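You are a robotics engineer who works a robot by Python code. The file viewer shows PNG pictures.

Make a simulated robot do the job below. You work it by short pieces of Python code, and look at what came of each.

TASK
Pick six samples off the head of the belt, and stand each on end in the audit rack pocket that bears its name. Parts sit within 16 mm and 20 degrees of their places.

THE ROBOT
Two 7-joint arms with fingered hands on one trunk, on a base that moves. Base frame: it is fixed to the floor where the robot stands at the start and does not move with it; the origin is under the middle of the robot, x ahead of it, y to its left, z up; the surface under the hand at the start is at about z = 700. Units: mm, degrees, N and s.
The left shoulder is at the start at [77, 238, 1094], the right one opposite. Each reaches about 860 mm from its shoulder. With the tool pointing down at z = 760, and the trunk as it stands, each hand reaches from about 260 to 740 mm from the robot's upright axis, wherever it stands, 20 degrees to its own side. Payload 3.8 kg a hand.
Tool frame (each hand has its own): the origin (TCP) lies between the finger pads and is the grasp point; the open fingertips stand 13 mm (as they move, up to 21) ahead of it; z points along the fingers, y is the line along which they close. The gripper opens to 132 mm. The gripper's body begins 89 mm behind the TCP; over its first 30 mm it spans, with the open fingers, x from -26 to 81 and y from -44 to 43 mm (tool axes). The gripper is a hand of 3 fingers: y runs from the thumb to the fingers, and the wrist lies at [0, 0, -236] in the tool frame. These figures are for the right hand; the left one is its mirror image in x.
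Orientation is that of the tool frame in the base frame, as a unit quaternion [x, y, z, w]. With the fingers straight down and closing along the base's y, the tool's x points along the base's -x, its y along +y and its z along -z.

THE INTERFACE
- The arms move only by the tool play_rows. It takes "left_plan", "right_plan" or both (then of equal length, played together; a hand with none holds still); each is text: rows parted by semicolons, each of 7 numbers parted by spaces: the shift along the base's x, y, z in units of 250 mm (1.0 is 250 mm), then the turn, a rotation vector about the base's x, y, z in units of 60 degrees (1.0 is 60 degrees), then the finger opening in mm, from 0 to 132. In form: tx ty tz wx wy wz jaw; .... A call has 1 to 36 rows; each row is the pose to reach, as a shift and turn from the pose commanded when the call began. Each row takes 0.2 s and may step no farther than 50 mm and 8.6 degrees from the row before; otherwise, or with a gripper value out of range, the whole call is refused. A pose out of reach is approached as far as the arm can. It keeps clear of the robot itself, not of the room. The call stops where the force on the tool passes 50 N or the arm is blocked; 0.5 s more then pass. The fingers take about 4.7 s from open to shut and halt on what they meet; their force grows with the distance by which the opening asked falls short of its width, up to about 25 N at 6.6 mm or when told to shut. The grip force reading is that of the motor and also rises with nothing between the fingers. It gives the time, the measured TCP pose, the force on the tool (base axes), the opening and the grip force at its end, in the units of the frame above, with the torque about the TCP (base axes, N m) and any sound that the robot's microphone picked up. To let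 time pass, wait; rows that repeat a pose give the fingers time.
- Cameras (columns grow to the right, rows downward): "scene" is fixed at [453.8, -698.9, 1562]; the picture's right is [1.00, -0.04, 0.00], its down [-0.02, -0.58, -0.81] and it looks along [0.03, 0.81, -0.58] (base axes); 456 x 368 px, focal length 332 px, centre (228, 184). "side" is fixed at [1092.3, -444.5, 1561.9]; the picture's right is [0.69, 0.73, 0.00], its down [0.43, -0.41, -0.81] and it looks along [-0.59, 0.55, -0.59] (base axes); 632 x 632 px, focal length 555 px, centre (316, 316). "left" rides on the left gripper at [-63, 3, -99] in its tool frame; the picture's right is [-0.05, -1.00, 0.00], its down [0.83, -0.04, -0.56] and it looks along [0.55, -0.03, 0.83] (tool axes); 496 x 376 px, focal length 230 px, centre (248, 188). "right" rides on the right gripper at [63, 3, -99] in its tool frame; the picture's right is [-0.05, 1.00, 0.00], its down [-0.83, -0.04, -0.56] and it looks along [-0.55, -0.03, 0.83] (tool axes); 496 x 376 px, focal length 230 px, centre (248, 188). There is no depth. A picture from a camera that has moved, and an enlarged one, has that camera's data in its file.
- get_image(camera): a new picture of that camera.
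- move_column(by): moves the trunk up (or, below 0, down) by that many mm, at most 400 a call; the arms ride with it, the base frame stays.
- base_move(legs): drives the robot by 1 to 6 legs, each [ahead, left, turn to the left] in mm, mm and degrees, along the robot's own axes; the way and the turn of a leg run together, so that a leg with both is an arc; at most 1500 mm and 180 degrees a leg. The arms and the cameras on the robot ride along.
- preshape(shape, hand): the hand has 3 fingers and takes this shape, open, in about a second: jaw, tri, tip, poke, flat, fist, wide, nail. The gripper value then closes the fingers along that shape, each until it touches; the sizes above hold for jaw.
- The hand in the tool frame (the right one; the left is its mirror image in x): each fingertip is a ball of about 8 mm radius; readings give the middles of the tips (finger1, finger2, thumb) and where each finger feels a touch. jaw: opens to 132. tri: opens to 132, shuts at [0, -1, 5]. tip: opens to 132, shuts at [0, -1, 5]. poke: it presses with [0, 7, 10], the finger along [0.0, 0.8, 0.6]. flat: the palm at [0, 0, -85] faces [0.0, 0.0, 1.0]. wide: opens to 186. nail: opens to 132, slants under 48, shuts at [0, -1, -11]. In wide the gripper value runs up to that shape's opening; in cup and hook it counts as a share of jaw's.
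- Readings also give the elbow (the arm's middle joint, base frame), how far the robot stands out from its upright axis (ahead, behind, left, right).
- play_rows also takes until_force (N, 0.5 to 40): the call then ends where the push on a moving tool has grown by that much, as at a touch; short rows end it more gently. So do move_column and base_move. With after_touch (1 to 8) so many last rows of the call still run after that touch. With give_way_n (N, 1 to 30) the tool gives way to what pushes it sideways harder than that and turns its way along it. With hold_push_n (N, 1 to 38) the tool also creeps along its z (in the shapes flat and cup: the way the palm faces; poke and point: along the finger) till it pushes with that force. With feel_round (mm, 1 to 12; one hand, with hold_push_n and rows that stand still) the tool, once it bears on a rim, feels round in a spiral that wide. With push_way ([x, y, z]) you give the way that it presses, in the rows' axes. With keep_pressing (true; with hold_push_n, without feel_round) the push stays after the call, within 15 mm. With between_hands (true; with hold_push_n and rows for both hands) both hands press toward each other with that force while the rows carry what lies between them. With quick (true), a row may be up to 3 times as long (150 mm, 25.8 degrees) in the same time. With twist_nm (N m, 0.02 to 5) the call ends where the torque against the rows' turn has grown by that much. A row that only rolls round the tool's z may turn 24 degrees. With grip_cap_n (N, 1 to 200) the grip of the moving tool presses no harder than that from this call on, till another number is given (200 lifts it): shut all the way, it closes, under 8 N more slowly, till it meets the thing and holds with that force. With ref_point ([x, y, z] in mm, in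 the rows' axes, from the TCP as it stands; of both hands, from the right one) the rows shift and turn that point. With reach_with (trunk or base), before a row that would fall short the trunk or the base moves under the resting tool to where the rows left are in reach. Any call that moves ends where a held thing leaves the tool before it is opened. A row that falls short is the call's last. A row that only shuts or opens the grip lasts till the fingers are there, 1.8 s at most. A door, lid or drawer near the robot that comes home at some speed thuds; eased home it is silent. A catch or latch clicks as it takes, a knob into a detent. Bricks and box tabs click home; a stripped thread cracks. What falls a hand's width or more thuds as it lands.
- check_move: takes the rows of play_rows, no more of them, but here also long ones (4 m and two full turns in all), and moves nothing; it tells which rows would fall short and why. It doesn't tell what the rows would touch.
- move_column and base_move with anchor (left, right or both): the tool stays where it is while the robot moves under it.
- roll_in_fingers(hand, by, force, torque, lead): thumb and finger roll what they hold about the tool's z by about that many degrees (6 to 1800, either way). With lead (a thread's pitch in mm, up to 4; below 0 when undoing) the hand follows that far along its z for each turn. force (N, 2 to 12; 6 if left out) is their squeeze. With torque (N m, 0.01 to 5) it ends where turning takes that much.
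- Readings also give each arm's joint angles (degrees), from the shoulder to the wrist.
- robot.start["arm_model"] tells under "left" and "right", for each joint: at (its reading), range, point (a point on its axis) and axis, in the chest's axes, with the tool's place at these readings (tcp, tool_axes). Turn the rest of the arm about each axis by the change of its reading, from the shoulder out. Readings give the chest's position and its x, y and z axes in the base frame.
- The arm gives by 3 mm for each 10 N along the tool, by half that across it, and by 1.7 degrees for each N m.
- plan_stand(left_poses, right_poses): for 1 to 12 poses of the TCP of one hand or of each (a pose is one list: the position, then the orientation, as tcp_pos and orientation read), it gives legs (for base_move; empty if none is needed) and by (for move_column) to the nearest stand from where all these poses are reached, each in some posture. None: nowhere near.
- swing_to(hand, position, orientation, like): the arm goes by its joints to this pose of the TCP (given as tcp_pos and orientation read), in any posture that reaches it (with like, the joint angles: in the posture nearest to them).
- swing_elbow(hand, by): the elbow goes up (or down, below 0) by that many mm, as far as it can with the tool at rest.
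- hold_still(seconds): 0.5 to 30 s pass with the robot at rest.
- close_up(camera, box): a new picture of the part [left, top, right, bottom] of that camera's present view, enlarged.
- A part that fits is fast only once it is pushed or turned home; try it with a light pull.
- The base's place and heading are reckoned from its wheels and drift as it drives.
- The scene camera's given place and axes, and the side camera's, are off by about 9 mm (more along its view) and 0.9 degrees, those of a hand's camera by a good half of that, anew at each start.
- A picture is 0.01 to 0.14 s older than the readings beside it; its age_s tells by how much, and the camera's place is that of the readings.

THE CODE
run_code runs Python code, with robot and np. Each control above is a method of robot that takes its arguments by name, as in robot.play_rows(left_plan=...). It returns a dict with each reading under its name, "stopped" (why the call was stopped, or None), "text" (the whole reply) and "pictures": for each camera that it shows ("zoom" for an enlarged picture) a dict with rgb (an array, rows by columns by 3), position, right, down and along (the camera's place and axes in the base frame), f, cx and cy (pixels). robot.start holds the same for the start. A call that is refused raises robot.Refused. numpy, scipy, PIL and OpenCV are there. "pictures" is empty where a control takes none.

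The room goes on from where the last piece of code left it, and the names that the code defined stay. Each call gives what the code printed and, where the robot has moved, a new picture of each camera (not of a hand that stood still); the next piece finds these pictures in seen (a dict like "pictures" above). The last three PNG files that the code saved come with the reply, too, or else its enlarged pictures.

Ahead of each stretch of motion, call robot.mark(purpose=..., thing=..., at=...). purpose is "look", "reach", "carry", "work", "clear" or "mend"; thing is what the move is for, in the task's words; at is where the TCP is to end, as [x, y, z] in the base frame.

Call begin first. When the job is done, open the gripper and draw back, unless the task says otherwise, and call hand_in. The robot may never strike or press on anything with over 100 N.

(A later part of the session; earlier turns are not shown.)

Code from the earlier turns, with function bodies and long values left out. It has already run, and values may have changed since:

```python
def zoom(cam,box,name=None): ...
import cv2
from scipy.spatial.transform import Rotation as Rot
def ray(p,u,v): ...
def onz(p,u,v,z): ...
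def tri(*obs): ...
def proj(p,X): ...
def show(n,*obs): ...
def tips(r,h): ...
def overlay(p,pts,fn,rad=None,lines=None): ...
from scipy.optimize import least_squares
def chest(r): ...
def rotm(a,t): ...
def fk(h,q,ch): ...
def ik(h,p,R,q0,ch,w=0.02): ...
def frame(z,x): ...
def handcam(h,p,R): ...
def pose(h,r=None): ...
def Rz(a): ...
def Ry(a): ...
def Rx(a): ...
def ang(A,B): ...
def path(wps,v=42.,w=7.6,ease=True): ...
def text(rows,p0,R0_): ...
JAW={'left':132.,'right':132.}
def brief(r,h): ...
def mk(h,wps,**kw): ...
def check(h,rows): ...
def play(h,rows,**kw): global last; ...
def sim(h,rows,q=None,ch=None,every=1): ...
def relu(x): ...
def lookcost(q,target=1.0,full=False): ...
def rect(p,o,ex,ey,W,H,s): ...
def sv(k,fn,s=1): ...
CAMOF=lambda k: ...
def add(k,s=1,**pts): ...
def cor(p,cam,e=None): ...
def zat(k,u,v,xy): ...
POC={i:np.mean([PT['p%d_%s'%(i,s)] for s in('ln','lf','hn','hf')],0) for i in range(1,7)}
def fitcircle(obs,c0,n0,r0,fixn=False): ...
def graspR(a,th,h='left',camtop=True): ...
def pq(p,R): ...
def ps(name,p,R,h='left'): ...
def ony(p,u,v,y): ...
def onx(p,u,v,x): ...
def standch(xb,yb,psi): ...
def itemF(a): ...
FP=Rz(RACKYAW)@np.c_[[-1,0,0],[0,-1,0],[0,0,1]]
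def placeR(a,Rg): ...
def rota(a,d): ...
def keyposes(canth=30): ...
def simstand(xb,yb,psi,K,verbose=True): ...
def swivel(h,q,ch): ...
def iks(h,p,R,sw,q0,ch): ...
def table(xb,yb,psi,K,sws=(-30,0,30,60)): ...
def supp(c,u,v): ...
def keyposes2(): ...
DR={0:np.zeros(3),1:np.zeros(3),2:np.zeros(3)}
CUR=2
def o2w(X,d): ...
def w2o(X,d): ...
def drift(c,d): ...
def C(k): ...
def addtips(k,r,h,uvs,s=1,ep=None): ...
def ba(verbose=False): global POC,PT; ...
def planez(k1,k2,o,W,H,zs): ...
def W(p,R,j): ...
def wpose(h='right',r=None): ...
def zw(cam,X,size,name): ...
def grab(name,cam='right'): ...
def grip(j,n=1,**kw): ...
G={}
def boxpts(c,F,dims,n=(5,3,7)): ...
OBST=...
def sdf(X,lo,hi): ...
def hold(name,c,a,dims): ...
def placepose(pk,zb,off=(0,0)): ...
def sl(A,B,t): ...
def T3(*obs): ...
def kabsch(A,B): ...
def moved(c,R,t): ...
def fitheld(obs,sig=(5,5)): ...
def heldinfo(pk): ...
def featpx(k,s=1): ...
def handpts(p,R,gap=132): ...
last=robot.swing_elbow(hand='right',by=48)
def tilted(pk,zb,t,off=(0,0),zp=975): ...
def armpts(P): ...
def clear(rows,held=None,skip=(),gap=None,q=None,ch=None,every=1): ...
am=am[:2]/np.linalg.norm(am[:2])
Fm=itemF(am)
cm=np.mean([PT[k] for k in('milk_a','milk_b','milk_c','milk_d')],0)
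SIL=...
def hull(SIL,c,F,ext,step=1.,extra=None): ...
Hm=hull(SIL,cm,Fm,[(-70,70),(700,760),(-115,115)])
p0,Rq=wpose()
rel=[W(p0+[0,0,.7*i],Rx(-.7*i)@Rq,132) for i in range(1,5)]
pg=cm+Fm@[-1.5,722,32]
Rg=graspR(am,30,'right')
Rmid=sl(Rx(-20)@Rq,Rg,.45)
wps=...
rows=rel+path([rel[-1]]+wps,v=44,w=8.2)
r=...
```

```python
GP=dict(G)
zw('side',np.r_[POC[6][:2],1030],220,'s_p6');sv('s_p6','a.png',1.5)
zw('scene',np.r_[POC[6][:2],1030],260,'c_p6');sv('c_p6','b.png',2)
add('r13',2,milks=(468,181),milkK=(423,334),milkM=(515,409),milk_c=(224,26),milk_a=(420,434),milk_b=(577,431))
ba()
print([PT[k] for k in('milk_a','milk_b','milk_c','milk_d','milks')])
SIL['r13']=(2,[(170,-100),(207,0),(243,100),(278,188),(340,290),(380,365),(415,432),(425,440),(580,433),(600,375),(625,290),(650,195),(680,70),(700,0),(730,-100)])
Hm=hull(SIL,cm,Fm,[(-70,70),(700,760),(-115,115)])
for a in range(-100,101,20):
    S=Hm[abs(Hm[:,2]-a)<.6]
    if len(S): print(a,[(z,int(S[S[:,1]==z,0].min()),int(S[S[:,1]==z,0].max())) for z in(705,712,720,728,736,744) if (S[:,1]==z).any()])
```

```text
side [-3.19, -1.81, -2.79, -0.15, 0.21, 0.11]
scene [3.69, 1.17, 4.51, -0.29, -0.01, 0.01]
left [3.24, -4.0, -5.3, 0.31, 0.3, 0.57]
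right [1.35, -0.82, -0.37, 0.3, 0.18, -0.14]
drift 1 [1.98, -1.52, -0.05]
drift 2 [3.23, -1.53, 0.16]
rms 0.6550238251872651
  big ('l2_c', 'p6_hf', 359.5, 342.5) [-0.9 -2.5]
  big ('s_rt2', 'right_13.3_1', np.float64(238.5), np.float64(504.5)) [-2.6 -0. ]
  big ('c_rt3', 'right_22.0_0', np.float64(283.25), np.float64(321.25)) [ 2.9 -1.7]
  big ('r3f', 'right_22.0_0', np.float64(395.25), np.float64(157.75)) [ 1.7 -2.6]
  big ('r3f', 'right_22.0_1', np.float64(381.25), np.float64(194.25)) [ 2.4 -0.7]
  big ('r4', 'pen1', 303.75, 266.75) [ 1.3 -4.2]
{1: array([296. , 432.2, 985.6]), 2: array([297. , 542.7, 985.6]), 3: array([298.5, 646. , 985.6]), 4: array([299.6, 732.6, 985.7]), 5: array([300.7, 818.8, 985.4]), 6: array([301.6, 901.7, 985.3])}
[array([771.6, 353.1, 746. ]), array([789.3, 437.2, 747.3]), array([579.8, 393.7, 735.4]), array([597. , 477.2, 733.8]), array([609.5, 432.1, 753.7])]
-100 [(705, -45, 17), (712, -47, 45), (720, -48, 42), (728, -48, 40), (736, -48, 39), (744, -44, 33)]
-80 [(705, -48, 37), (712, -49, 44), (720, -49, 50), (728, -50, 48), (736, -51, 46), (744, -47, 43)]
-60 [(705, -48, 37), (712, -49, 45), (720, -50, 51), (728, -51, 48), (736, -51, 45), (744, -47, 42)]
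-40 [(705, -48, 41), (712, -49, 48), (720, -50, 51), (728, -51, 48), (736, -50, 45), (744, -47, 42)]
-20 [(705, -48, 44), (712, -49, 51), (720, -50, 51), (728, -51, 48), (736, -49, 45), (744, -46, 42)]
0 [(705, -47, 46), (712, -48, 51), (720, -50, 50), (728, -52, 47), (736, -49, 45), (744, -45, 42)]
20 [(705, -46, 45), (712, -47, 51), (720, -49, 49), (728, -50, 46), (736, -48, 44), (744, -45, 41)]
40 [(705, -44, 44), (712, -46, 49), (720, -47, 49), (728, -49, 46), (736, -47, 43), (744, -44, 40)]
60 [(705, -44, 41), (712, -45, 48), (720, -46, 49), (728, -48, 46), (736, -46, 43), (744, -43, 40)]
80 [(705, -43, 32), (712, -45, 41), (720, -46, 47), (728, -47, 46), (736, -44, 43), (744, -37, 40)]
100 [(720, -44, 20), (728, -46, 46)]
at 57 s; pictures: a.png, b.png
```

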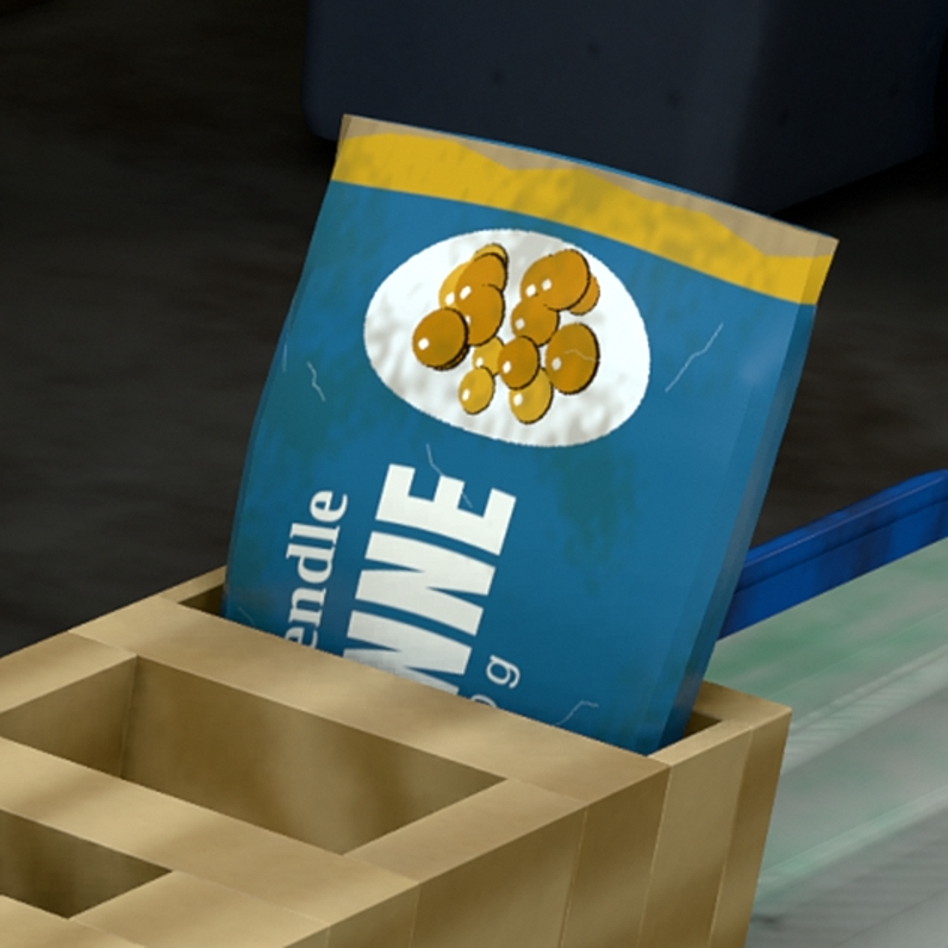

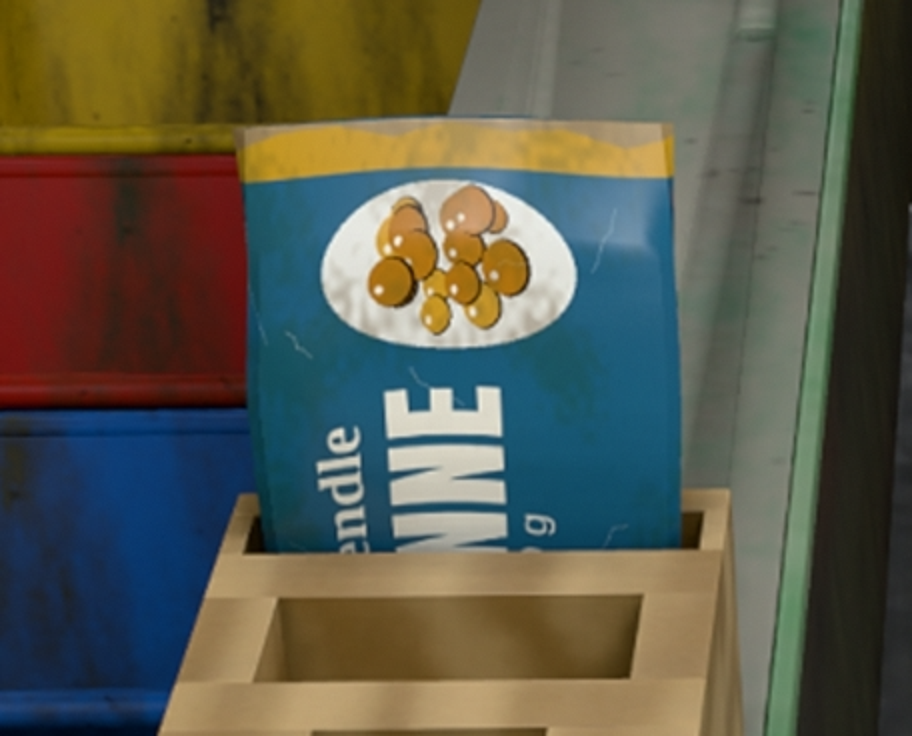

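```python
def fitstand(Gx,pk,zb,obs):
    R_=FP@Gx['F'].T;c0=np.r_[POC[pk][:2],zb+Gx['dims'][2]/2];cs={k:C(k) for k,_,_ in obs}
    def f(x):
        Rr=Rot.from_rotvec(np.radians(x[3:])).as_matrix();r=[]
        for k,s,pts in obs:
            c=cs[k]
            for n,uv in pts.items():
                X=c0+x[:3]+Rr@R_@(Gx['feat'][n]-Gx['c']);r.append((proj(c,X)-(np.array(uv)+.5)/s)*((X-c['position'])@c['along'])/c['f'])
        return np.r_[np.concatenate(r),x*.02]
    s=least_squares(f,np.zeros(6));print(Gx['name'],'centre off',s.x[:3],'turn',s.x[3:],'res',np.linalg.norm(s.fun[:-6].reshape(-1,2),axis=1))
fitstand(GP,6,904,[('s_p6',1.5,dict(pen3=(345,114),pen4=(839,240),pen_o=(440,338),penE=(516,496),pen_y2=(330,180),seam2=(819,304))),('c_p6',2,dict(pen3=(235,127),pen4=(675,123),pen_o=(392,281),penE=(500,386),pen_y2=(241,183),seam2=(675,179)))])
pg=cm+Fm@[-0.5,721,32]
r=play('right',mk('right',[W(pg+[-2,0,25],Rg,118),W(pg,Rg,114)],v=16))
grab('r14');hold('milk',cm+Fm@[-0.5,725.5,0],am,[98,52,202]);p_,R_=wpose();G['feat']={k:R_.T@(PT[k]-p_) for k in PT if k.startswith('milk')}
if r['stopped'] is None and np.linalg.norm(r['right_ft_force'])<3:
    r=grip(84,grip_cap_n=18);print(r['right_fingertips'])
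grab('r15');sv('r14','a.png',2);sv('r15','b.png',2);featpx('r15',2)
zw('side',pg+[20,0,20],280,'s_t');sv('s_t','c.png',1.3)
```

```text
penne centre off [-0.2  6.2  0. ] turn [-10.4   0.5   3.9] res [0.4 0.3 0.5 0.3 0.1 0.6 0.9 0.7 0.3 0.9 1.5 1.1]
t 58.5 stopped: None | pos [648.3 422.5 720.4] z [0.488, -0.108, -0.866] x [-0.848, 0.179, -0.5] | F [0.3, 0.3, 0.5] T [0.05, -0.04, -0.04] gap 113.0 grip 0.1
  q [82.9, 74.4, -81.9, 99.2, 55.1, -79.7, 36.1] elbow [576.0, 186.4, 1060.8] chest [29.2, 224.8, 1095.9] base [13.2, 197.3, 58.8]
   right_touch [[15.6, 68.4, 13.9], None, None]
   right joints allow a turn about the tool's z of [240.0, -220.0]
t 59.8 stopped: None | pos [648.2 422.7 720.6] z [0.488, -0.106, -0.866] x [-0.848, 0.18, -0.499] | F [-0.1, 1.0, 0.5] T [0.08, -0.04, 0.0] gap 85.1 grip 13.3
  q [82.9, 74.4, -81.9, 99.3, 55.0, -79.6, 36.1] elbow [576.0, 186.4, 1060.8] chest [29.2, 224.8, 1095.9] base [13.2, 197.4, 58.8]
   left_mean force [0.13, -0.03, -0.09]
   right_mean force [0.29, 0.41, 0.96]
   right_touch [[11.1, 44.9, 3.8], [-12.0, 44.5, 5.2], [0.0, -49.4, 2.7]]
   right joints allow a turn about the tool's z of [240.0, -220.0]
[[12.4, 48.6, 5.2], [-12.4, 50.1, 5.1], [0.2, -54.3, 4.2]]
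r15 {'milkK': (413, 506), 'milkM': (525, 541), 'milk_a': (414, 545), 'milk_b': (591, 543), 'milk_c': (93, 254), 'milk_d': (817, 208), 'milks': (473, 444)}
at 60 s; pictures: scene, right, side, a.png, b.png, c.png
```

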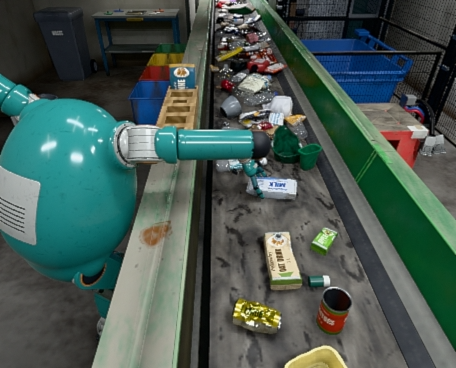

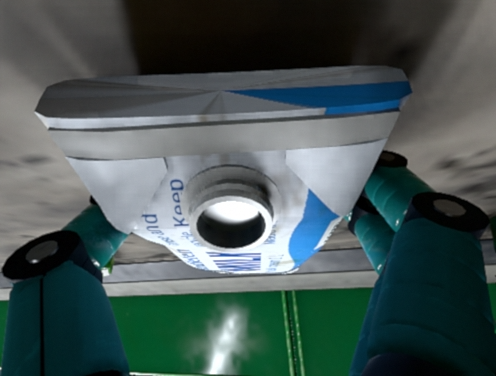

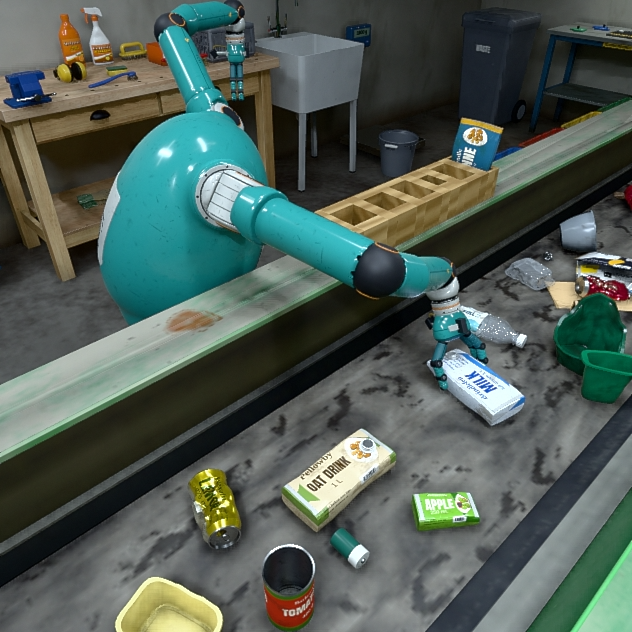

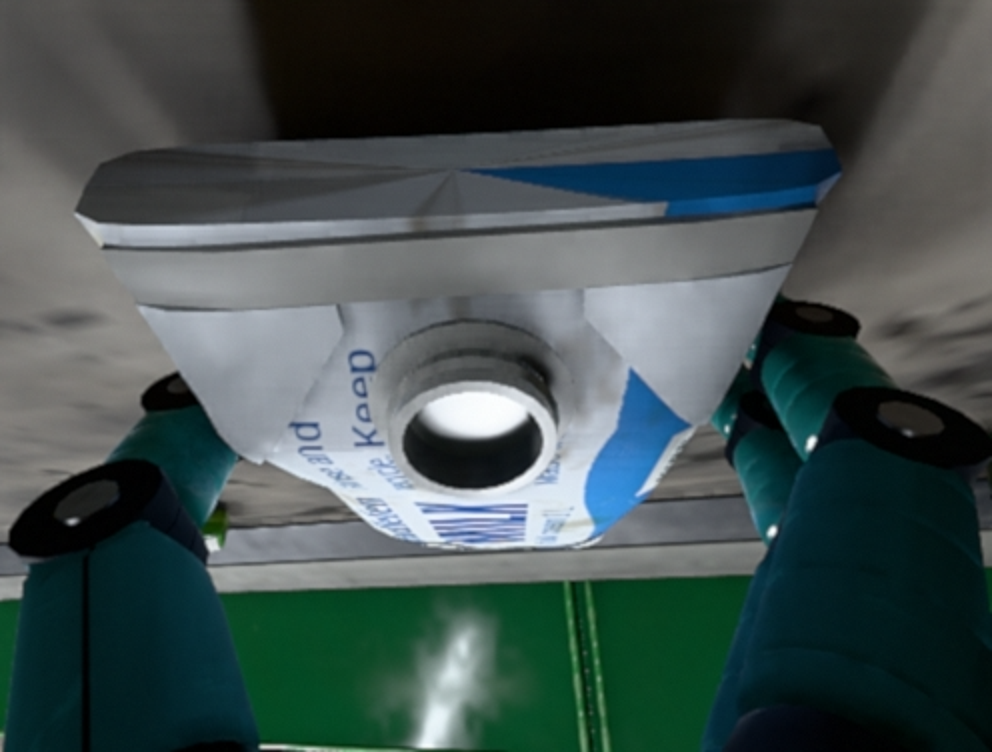

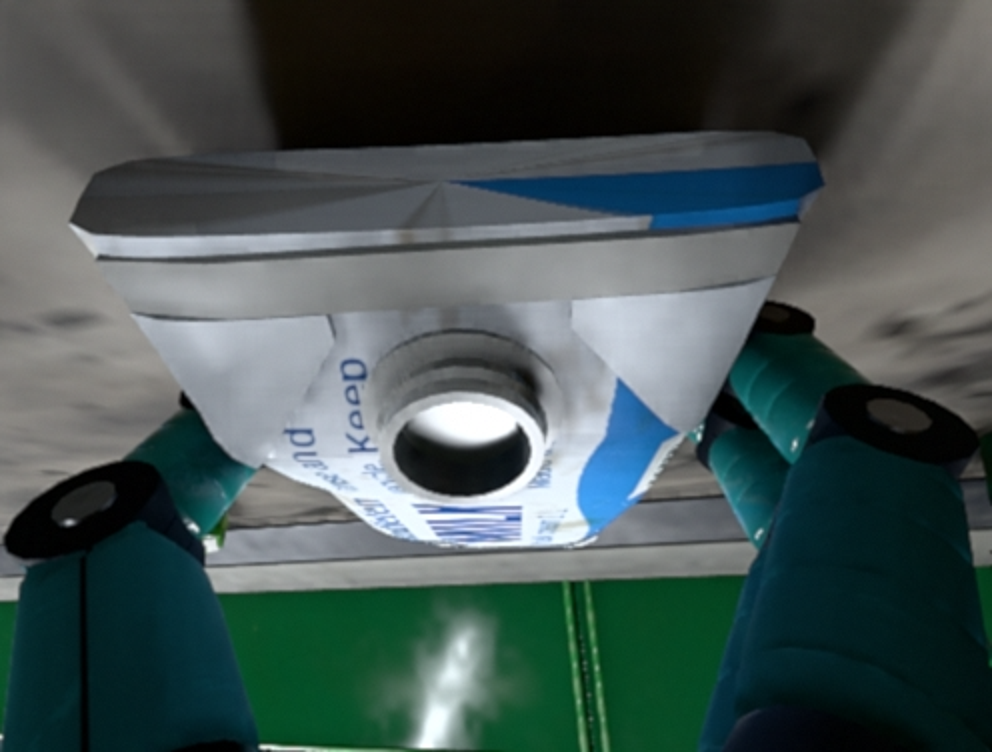

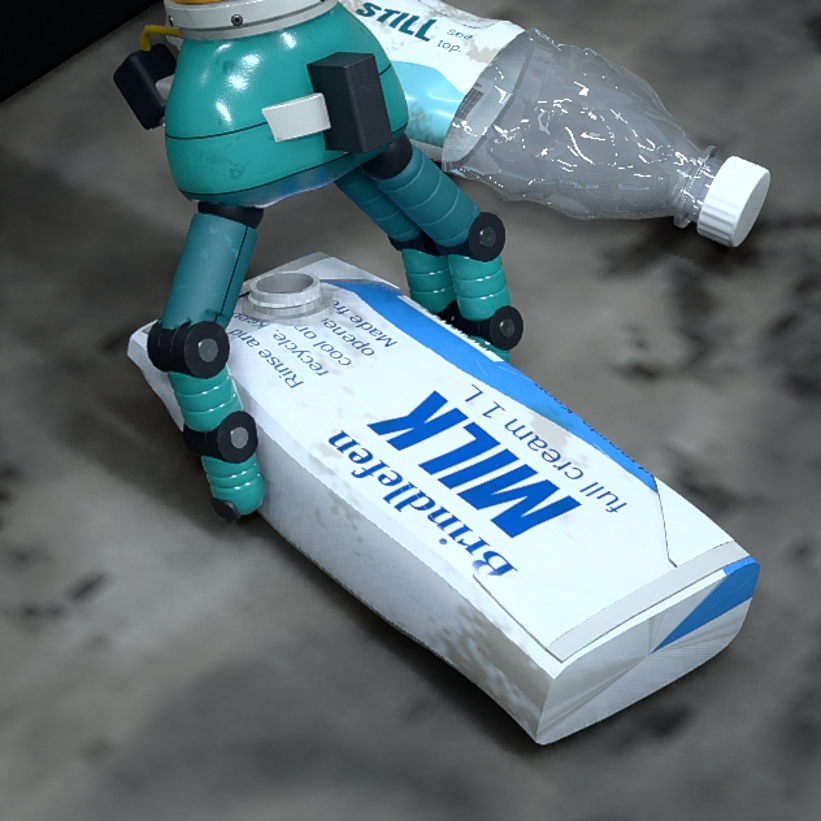

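```python
fitheld([('s_t',1.3,dict(milks=(285,284),milkM=(583,502),milkK=(366,428),milk_a=(563,661),milk_b=(750,554),milk_d=(327,253))),('r15',2,dict(milks=(463,445),milk_c=(96,257),milk_d=(799,220)))])
ph,Rp=placepose(5,1002);pe,_=placepose(5,908)
robot.mark(purpose='carry',thing='milk carton',at=[float(x) for x in w2o(pe,DR[CUR])])
p0,Rq=wpose();JAW['right']=74
rows=[W(p0,Rq,74)]+mk('right',[W(p0+[0,0,50],Rq,74)],v=14)
r=play('right',rows);print(r['right_fingertips'])
grab('r16');sv('r16','b.png',2)
zw('side',pg+[20,0,60],280,'s_t');sv('s_t','c.png',1.3);featpx('s_t',1.3)
```

```text
in-hand change [-1.53, -0.52, 0.35, -0.56, -0.26, 0.48] res [1.  0.9 0.5 0.7 1.  2.3 0.8 0.3 0.9]
t 61.4 stopped: None | pos [646.8 423.7 769.7] z [0.485, -0.107, -0.868] x [-0.85, 0.178, -0.496] | F [0.7, -0.4, -0.7] T [-0.04, 0.0, 0.0] gap 84.3 grip 17.8
  q [86.3, 78.1, -79.1, 103.6, 58.8, -84.4, 34.0] elbow [579.8, 171.9, 1087.6] chest [29.3, 224.9, 1095.9] base [13.2, 197.4, 58.8]
   right_touch [[10.0, 44.1, 3.2], [-11.4, 44.8, 4.8], [-0.5, -47.9, 2.4]]
   right joints allow a turn about the tool's z of [180.0, -210.0]
[[12.4, 48.6, 5.2], [-12.4, 50.1, 5.1], [0.2, -54.3, 4.2]]
s_t {'milkK': (369, 400), 'milkM': (584, 475), 'milk_a': (564, 627), 'milk_b': (755, 523), 'milk_c': (142, 314), 'milk_d': (320, 236), 'milks': (283, 263)}
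at 61 s; pictures: scene, right, side, b.png, c.png
```

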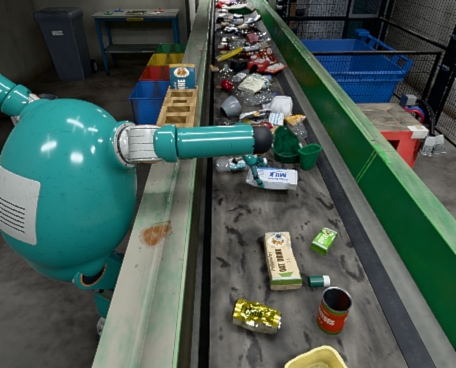

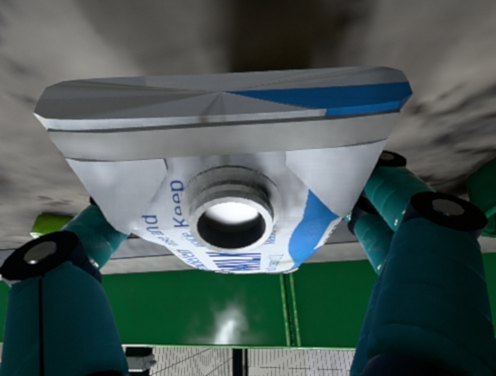

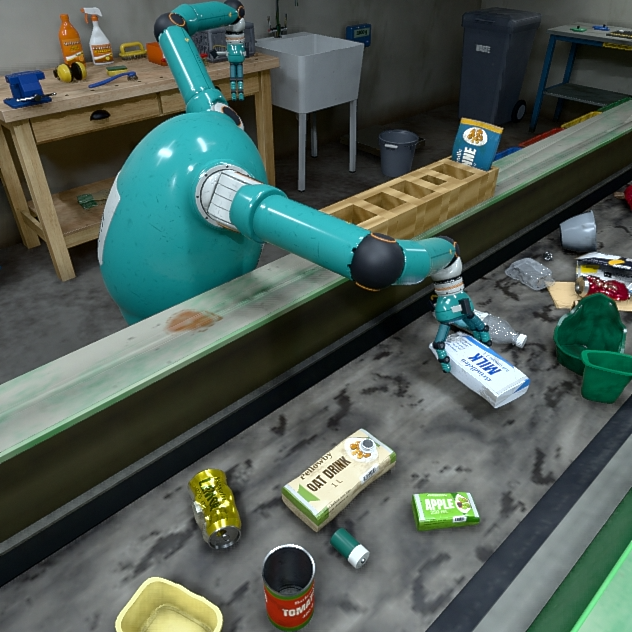

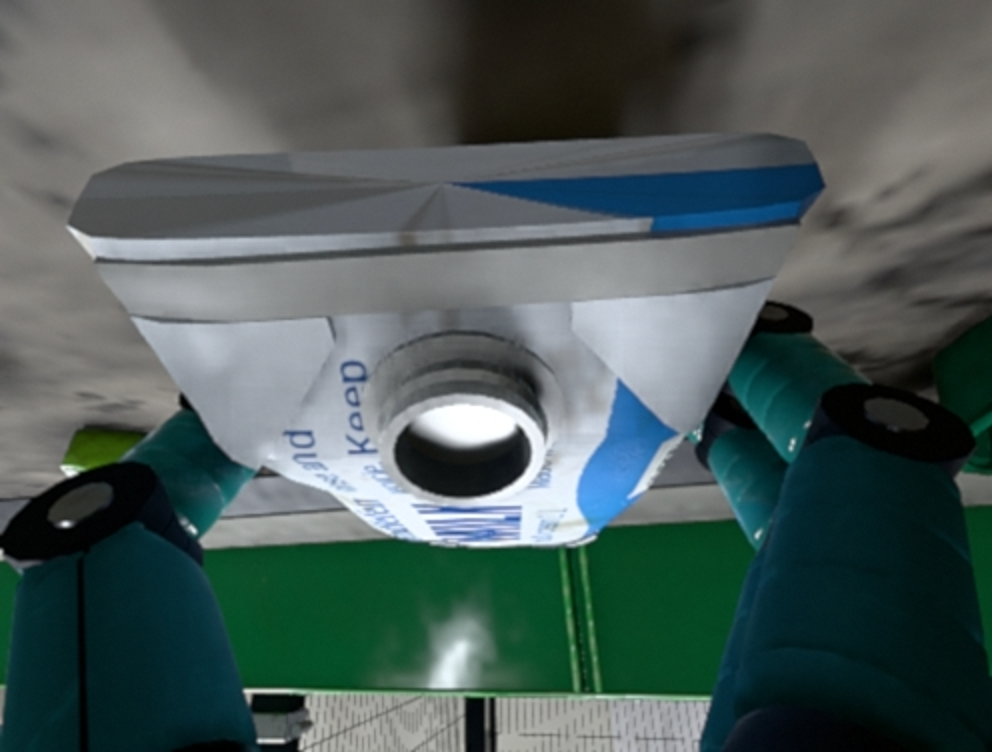

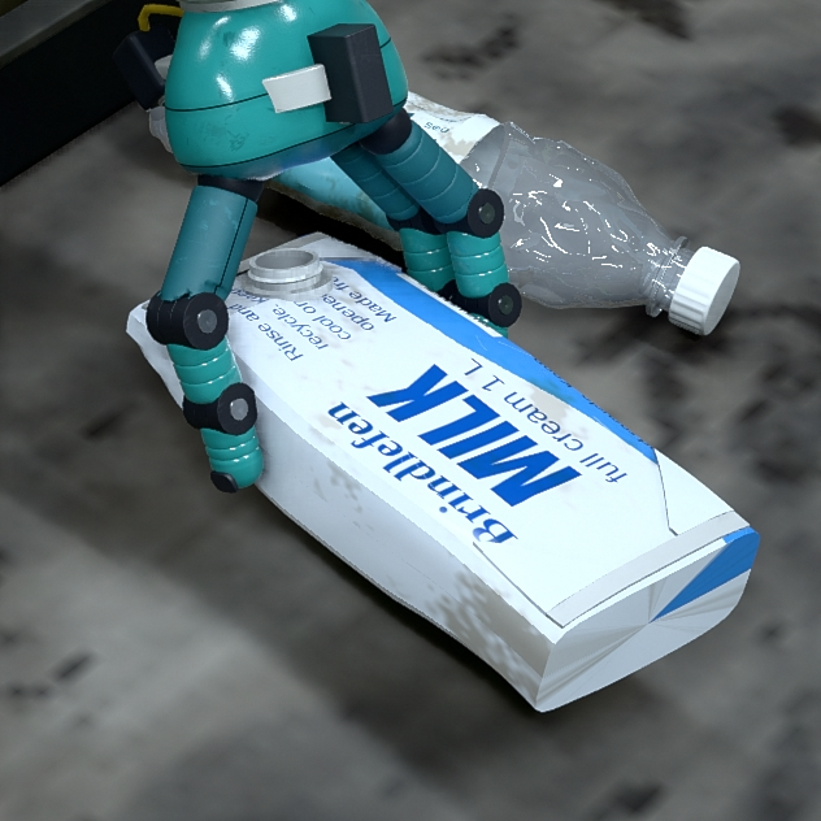

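```python
p0,Rq=wpose();del OBST['milk']
wps=[W([635,470,910],sl(Rq,Rp,.15),74),W([520,650,1110],sl(Rq,Rp,.6),74),W(ph+[55,-30,16],sl(Rq,Rp,.93),74),W(ph,Rp,74)]
rows=mk('right',wps,v=36,w=6.5);check('right',rows);clear(rows,G['pts'],gap=90)
```

```text
22 rows: every row is in reach
right fingertips at the last pose, as now bent (base frame): [[350.0, 834.0, 1147.0], [351.0, 822.0, 1126.0], [247.0, 827.0, 1137.0]]
0 [649. 428. 787.] [ 88.  79. -78. 104.  61. -85.  33.] e0 elbz 1095  hand 68 belt; arm 130 rack; obj 61 belt;
1 [647. 437. 822.] [ 90.  81. -75. 104.  66. -86.  33.] e0 elbz 1110  hand 83 bottle; arm 143 rack; obj 61 green;
2 [643. 447. 856.] [ 93.  83. -72. 103.  71. -88.  32.] e0 elbz 1123  hand 88 green; arm 152 ledge; obj 54 green;
3 [639. 460. 889.] [ 96.  83. -70. 102.  75. -90.  33.] e0 elbz 1133  hand 104 green; arm 153 ledge; obj 52 green;
4 [633. 475. 920.] [ 99.  83. -67.  99.  79. -91.  33.] e0 elbz 1142  hand 127 green; arm 154 ledge; obj 64 green;
5 [625. 493. 950.] [101.  82. -65.  96.  83. -92.  36.] e0 elbz 1149  hand 146 clutter; arm 155 ledge; obj 75 green;
6 [615. 512. 979.] [104.  80. -63.  93.  86. -93.  38.] e0 elbz 1155  hand 160 clutter; arm 156 ledge; obj 91 green;
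7 [ 603.  532. 1006.] [106.  79. -61.  90.  89. -94.  42.] e0 elbz 1161  hand 176 rack; arm 157 ledge; obj 111 green;
8 [ 590.  554. 1031.] [109.  76. -59.  87.  90. -94.  45.] e0 elbz 1167  hand 169 rack; arm 157 ledge; obj 133 green;
9 [ 575.  577. 1055.] [111.  74. -58.  84.  92. -94.  50.] e0 elbz 1172  hand 160 rack; arm 158 ledge; obj 140 rack;
10 [ 558.  600. 1076.] [113.  71. -57.  82.  92. -92.  55.] e0 elbz 1177  hand 153 rack; arm 159 ledge; obj 145 rack;
11 [ 540.  625. 1095.] [114.  69. -56.  80.  92. -90.  60.] e0 elbz 1180  hand 145 rack; arm 159 ledge; obj 146 rack;
12 [ 521.  649. 1109.] [115.  66. -55.  79.  92. -87.  66.] e0 elbz 1181  hand 138 rack; arm 160 ledge; obj 137 rack;
13 [ 499.  674. 1121.] [116.  64. -54.  79.  91. -84.  73.] e0 elbz 1181  hand 133 rack; arm 160 ledge; obj 118 rack;
14 [ 475.  698. 1131.] [116.  61. -54.  79.  89. -80.  80.] e0 elbz 1181  hand 131 rack; arm 160 ledge; obj 93 rack;
15 [ 450.  722. 1140.] [117.  58. -54.  80.  86. -76.  88.] e0 elbz 1180  hand 133 rack; arm 160 ledge; obj 65 rack;
16 [ 423.  745. 1147.] [117.  55. -54.  81.  82. -73.  96.] e0 elbz 1179  hand 140 rack; arm 160 ledge; obj 33 rack;
17 [ 395.  767. 1152.] [118.  52. -54.  81.  77. -70. 104.] e0 elbz 1177  hand 121 penneS; arm 157 rack; obj 22 rack;
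18 [ 366.  788. 1155.] [118.  48. -55.  82.  71. -66. 114.] e0 elbz 1172  hand 100 penneS; arm 147 rack; obj 26 rack;
19 [ 336.  807. 1152.] [118.  44. -56.  83.  64. -64. 123.] e0 elbz 1166  hand 81 penneS; arm 137 rack; obj 25 rack;
20 [ 313.  818. 1144.] [117.  41. -57.  84.  59. -63. 130.] e0 elbz 1159  hand 65 penneS; arm 128 rack; obj 19 rack;
21 [ 301.  824. 1139.] [117.  40. -57.  84.  56. -63. 133.] e0 elbz 1155  hand 58 penneS; arm 123 rack; obj 16 rack;
at 61 s; pictures: scene, side
```

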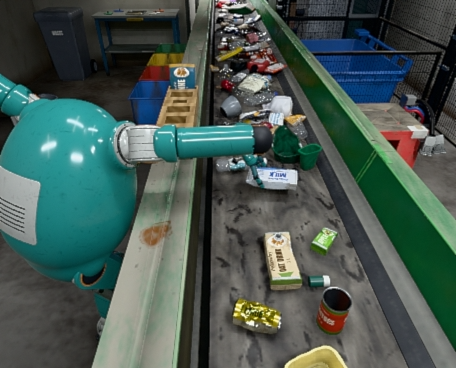

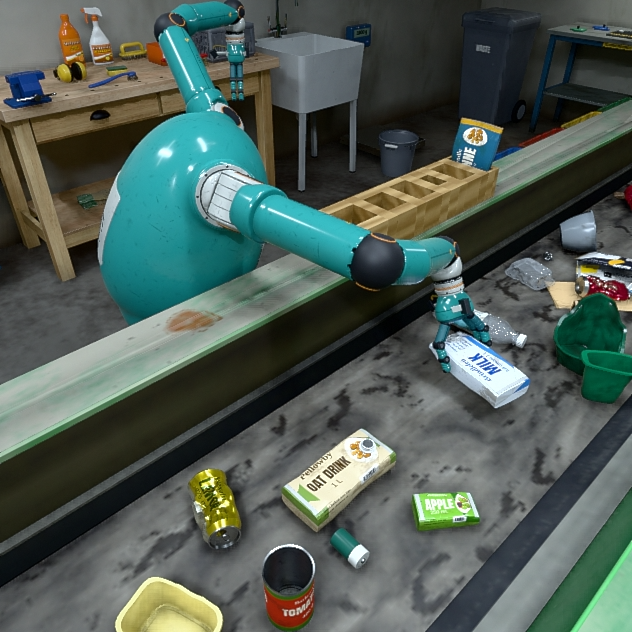

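```python
r=play('right',rows);heldinfo(5)
def hoverpics(pk,z=1080,size=300):
    grab('r_t');sv('r_t','a.png',2);featpx('r_t',2)
    zw('side',np.r_[POC[pk][:2],z],size,'s_t');sv('s_t','b.png',1.5);featpx('s_t',1.5)
    zw('scene',np.r_[POC[pk][:2],z],size*1.2,'c_t');sv('c_t','c.png',2);featpx('c_t',2)
    print('pocket in hand cam',{s:np.round(2*proj(C('r_t'),PT['p%d_%s'%(pk,s)])).tolist() for s in('ln','hn','lf','hf')})
hoverpics(5)
```

```text
t 66.2 stopped: None | pos [ 300.9  823.6 1140.5] z [-0.001, 0.869, -0.495] x [0.002, 0.495, 0.869] | F [0.3, -0.4, -0.8] T [0.0, -0.02, 0.0] gap 84.4 grip 17.7
  q [118.5, 40.6, -59.6, 83.9, 57.3, -61.6, 134.9] elbow [460.3, 385.7, 1164.8] chest [29.3, 225.0, 1095.7] base [13.2, 197.3, 58.8]
   right_touch [[10.9, 44.0, 2.5], [-11.6, 44.5, 5.0], [0.4, -48.2, 1.8]]
   right joints allow a turn about the tool's z of [100.0, -320.0]
bottom centre [ 301.4  817.4 1003.3] off pocket [ 0.7 -1.4] turn off (x,y,z) [ 0.1  0.2 -0.2]
r_t {'milkK': (418, 507), 'milkM': (528, 543), 'milk_a': (416, 545), 'milk_b': (593, 546), 'milk_c': (109, 254), 'milk_d': (835, 217), 'milks': (485, 448)}
s_t {'milkK': (394, 365), 'milkM': (442, 600), 'milk_a': (297, 682), 'milk_b': (513, 757), 'milk_c': (404, 51), 'milk_d': (645, 106), 'milks': (476, 164)}
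c_t {'milkK': (395, 297), 'milkM': (490, 468), 'milk_a': (366, 572), 'milk_b': (581, 572), 'milk_c': (319, 49), 'milk_d': (550, 46), 'milks': (437, 121)}
pocket in hand cam {'ln': [407.0, 572.0], 'hn': [605.0, 568.0], 'lf': [414.0, 453.0], 'hf': [592.0, 448.0]}
at 66 s; pictures: scene, right, side, a.png, b.png, c.png
```

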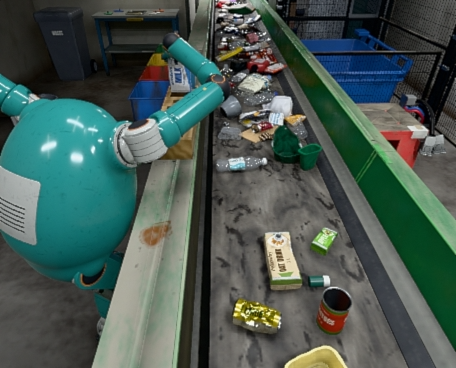

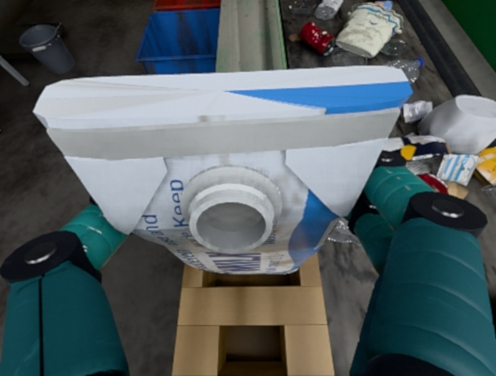

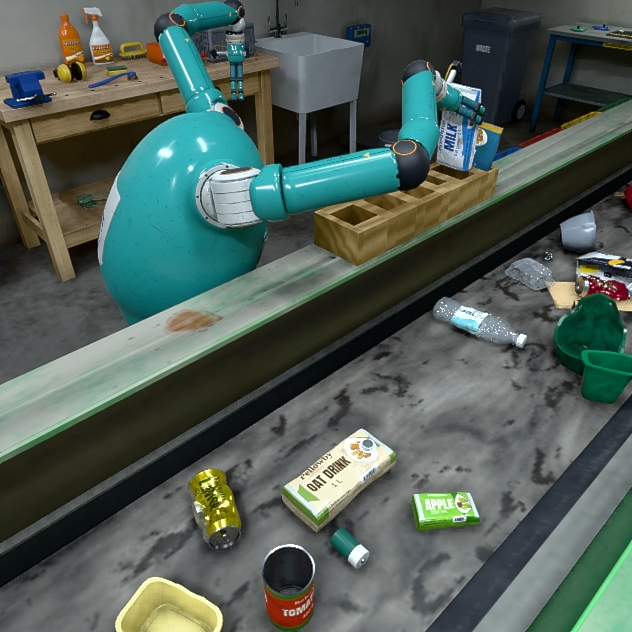

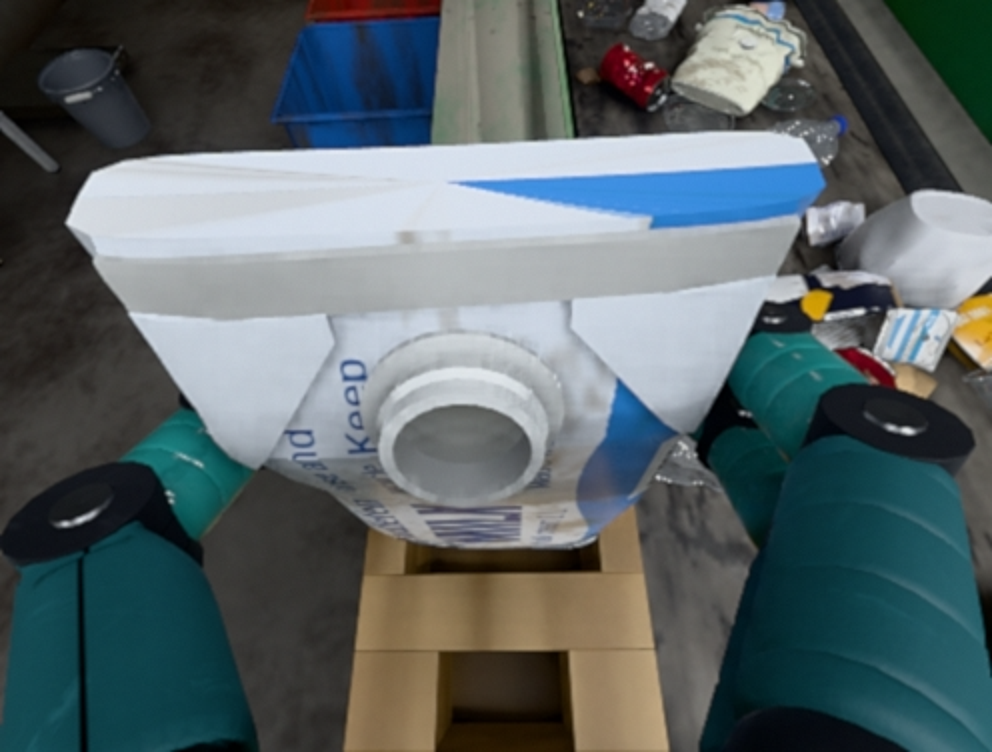

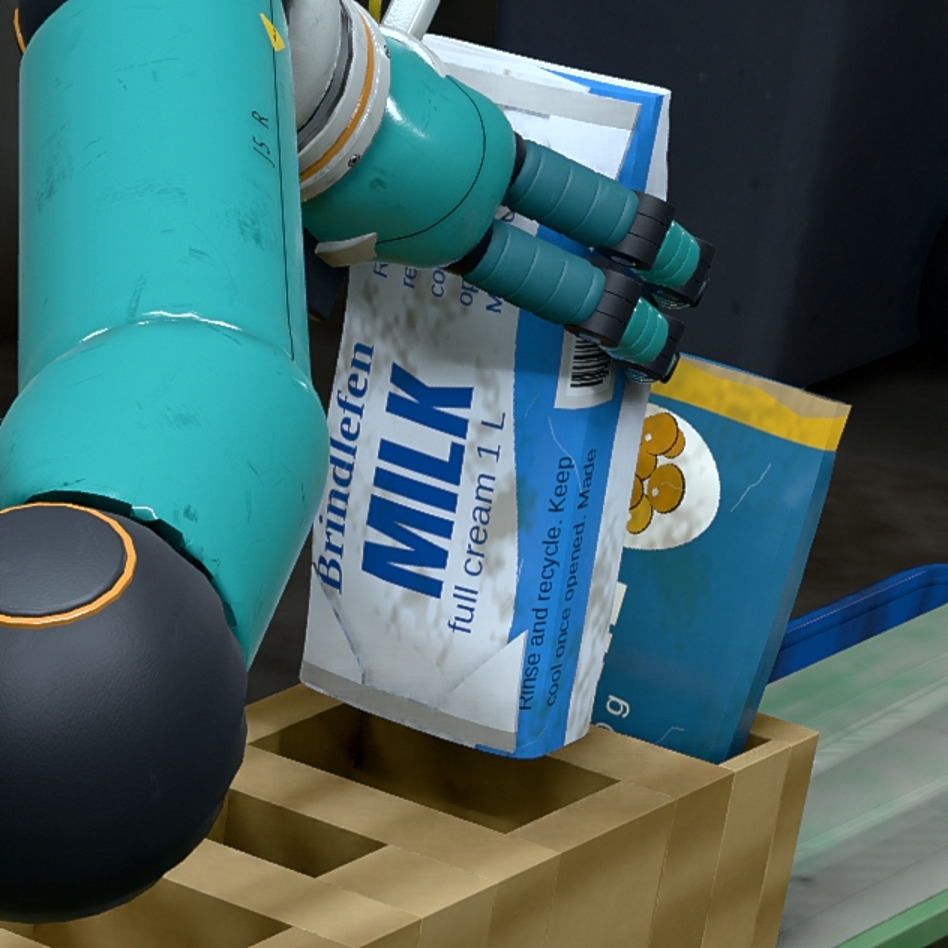

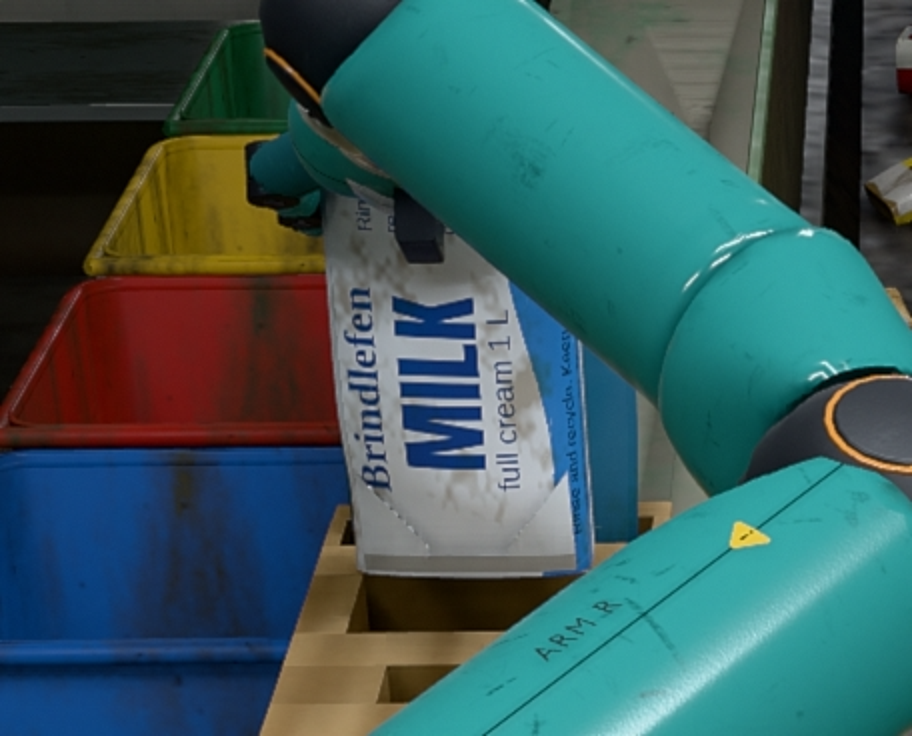

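```python
fitheld([('s_t',1.5,dict(milkK=(391,362),milkM=(440,598),milk_a=(302,679),milk_b=(513,753),milk_d=(641,104))),('c_t',2,dict(milkK=(391,296),milkM=(486,469),milk_a=(363,571),milk_b=(576,571))),('r_t',2,dict(milks=(462,446),milk_c=(94,258),milk_d=(800,220)))])
heldinfo(5)
c=C('c_t')
print('left',[ony(c,u/2,v/2,812)[[0,2]] for u,v in[(357,560),(345,490),(333,420),(328,330),(325,240)]])
print('right',[ony(c,u/2,v/2,826)[[0,2]] for u,v in[(594,540),(592,480),(588,400),(582,330)]])
print([PT['p5_'+s] for s in('ln','hn','lf','hf')],onz(c,346/2,633/2,985.4))
print([onz(C('r_t'),u/2+.25,v/2+.25,985.4) for u,v in[(404,574),(603,572)]])
print([onz(C('s_t'),u/1.5,v/1.5,1003) for u,v in[(586,735),(545,756),(302,682)]])
```

```text
in-hand change [0.43, -2.37, 1.68, -0.5, 0.94, -0.1] res [0.8 0.4 0.9 0.4 1.3 0.8 0.6 0.3 0.6 0.5 0.5 0.8]
bottom centre [ 299.8  821.3 1002.8] off pocket [-0.9  2.5] turn off (x,y,z) [ 1.  -0.1 -0.6]
left [array([ 252.6, 1006.4]), array([ 250.7, 1035.1]), array([ 248.9, 1063.1]), array([ 250.6, 1098.2]), array([ 253.1, 1132.4])]
right [array([ 347.3, 1008.2]), array([ 348.1, 1032.9]), array([ 348.6, 1065.1]), array([ 348. , 1092.7])]
[array([249.1, 787. , 985.6]), array([351.8, 786. , 985.6]), array([249.3, 851.5, 985.2]), array([352.7, 850.7, 985.2])] [248.5 787.6 985.4]
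[array([248. , 785.8, 985.4]), array([350.8, 784.2, 985.4])]
[array([ 344.6,  835.7, 1003. ]), array([ 345.6,  811.1, 1003. ]), array([ 253.3,  806.9, 1003. ])]
at 66 s; pictures: none, as the robot has not moved
```

```python
p1,Re=placepose(5,992,(.5,0));p2,_=placepose(5,906,(.5,0))
r=play('right',mk('right',[W(p1,Re,74),W(p2,Re,74)],v=10),until_force=3);heldinfo(5)
zw('side',np.r_[POC[5][:2],1030],300,'s_t');sv('s_t','b.png',1.3)
```

```text
t 70.5 stopped: None | pos [ 301.6  823.9 1042.5] z [-0.009, 0.859, -0.512] x [-0.001, 0.512, 0.859] | F [0.4, 0.9, -0.1] T [0.01, 0.02, 0.01] gap 84.3 grip 18.0
  q [108.9, 40.3, -62.3, 89.2, 48.0, -57.2, 140.0] elbow [474.0, 381.1, 1112.2] chest [29.3, 224.9, 1095.9] base [13.2, 197.4, 58.8]
   right_touch [[9.8, 44.1, 2.6], [-12.6, 45.0, 5.3], [-0.6, -48.0, 2.0]]
   right joints allow a turn about the tool's z of [100.0, -360.0]
bottom centre [300.4 818.9 904.8] off pocket [-0.4  0.1] turn off (x,y,z) [-0.1 -0.1 -0.1]
at 71 s; pictures: scene, right, side, b.png
```

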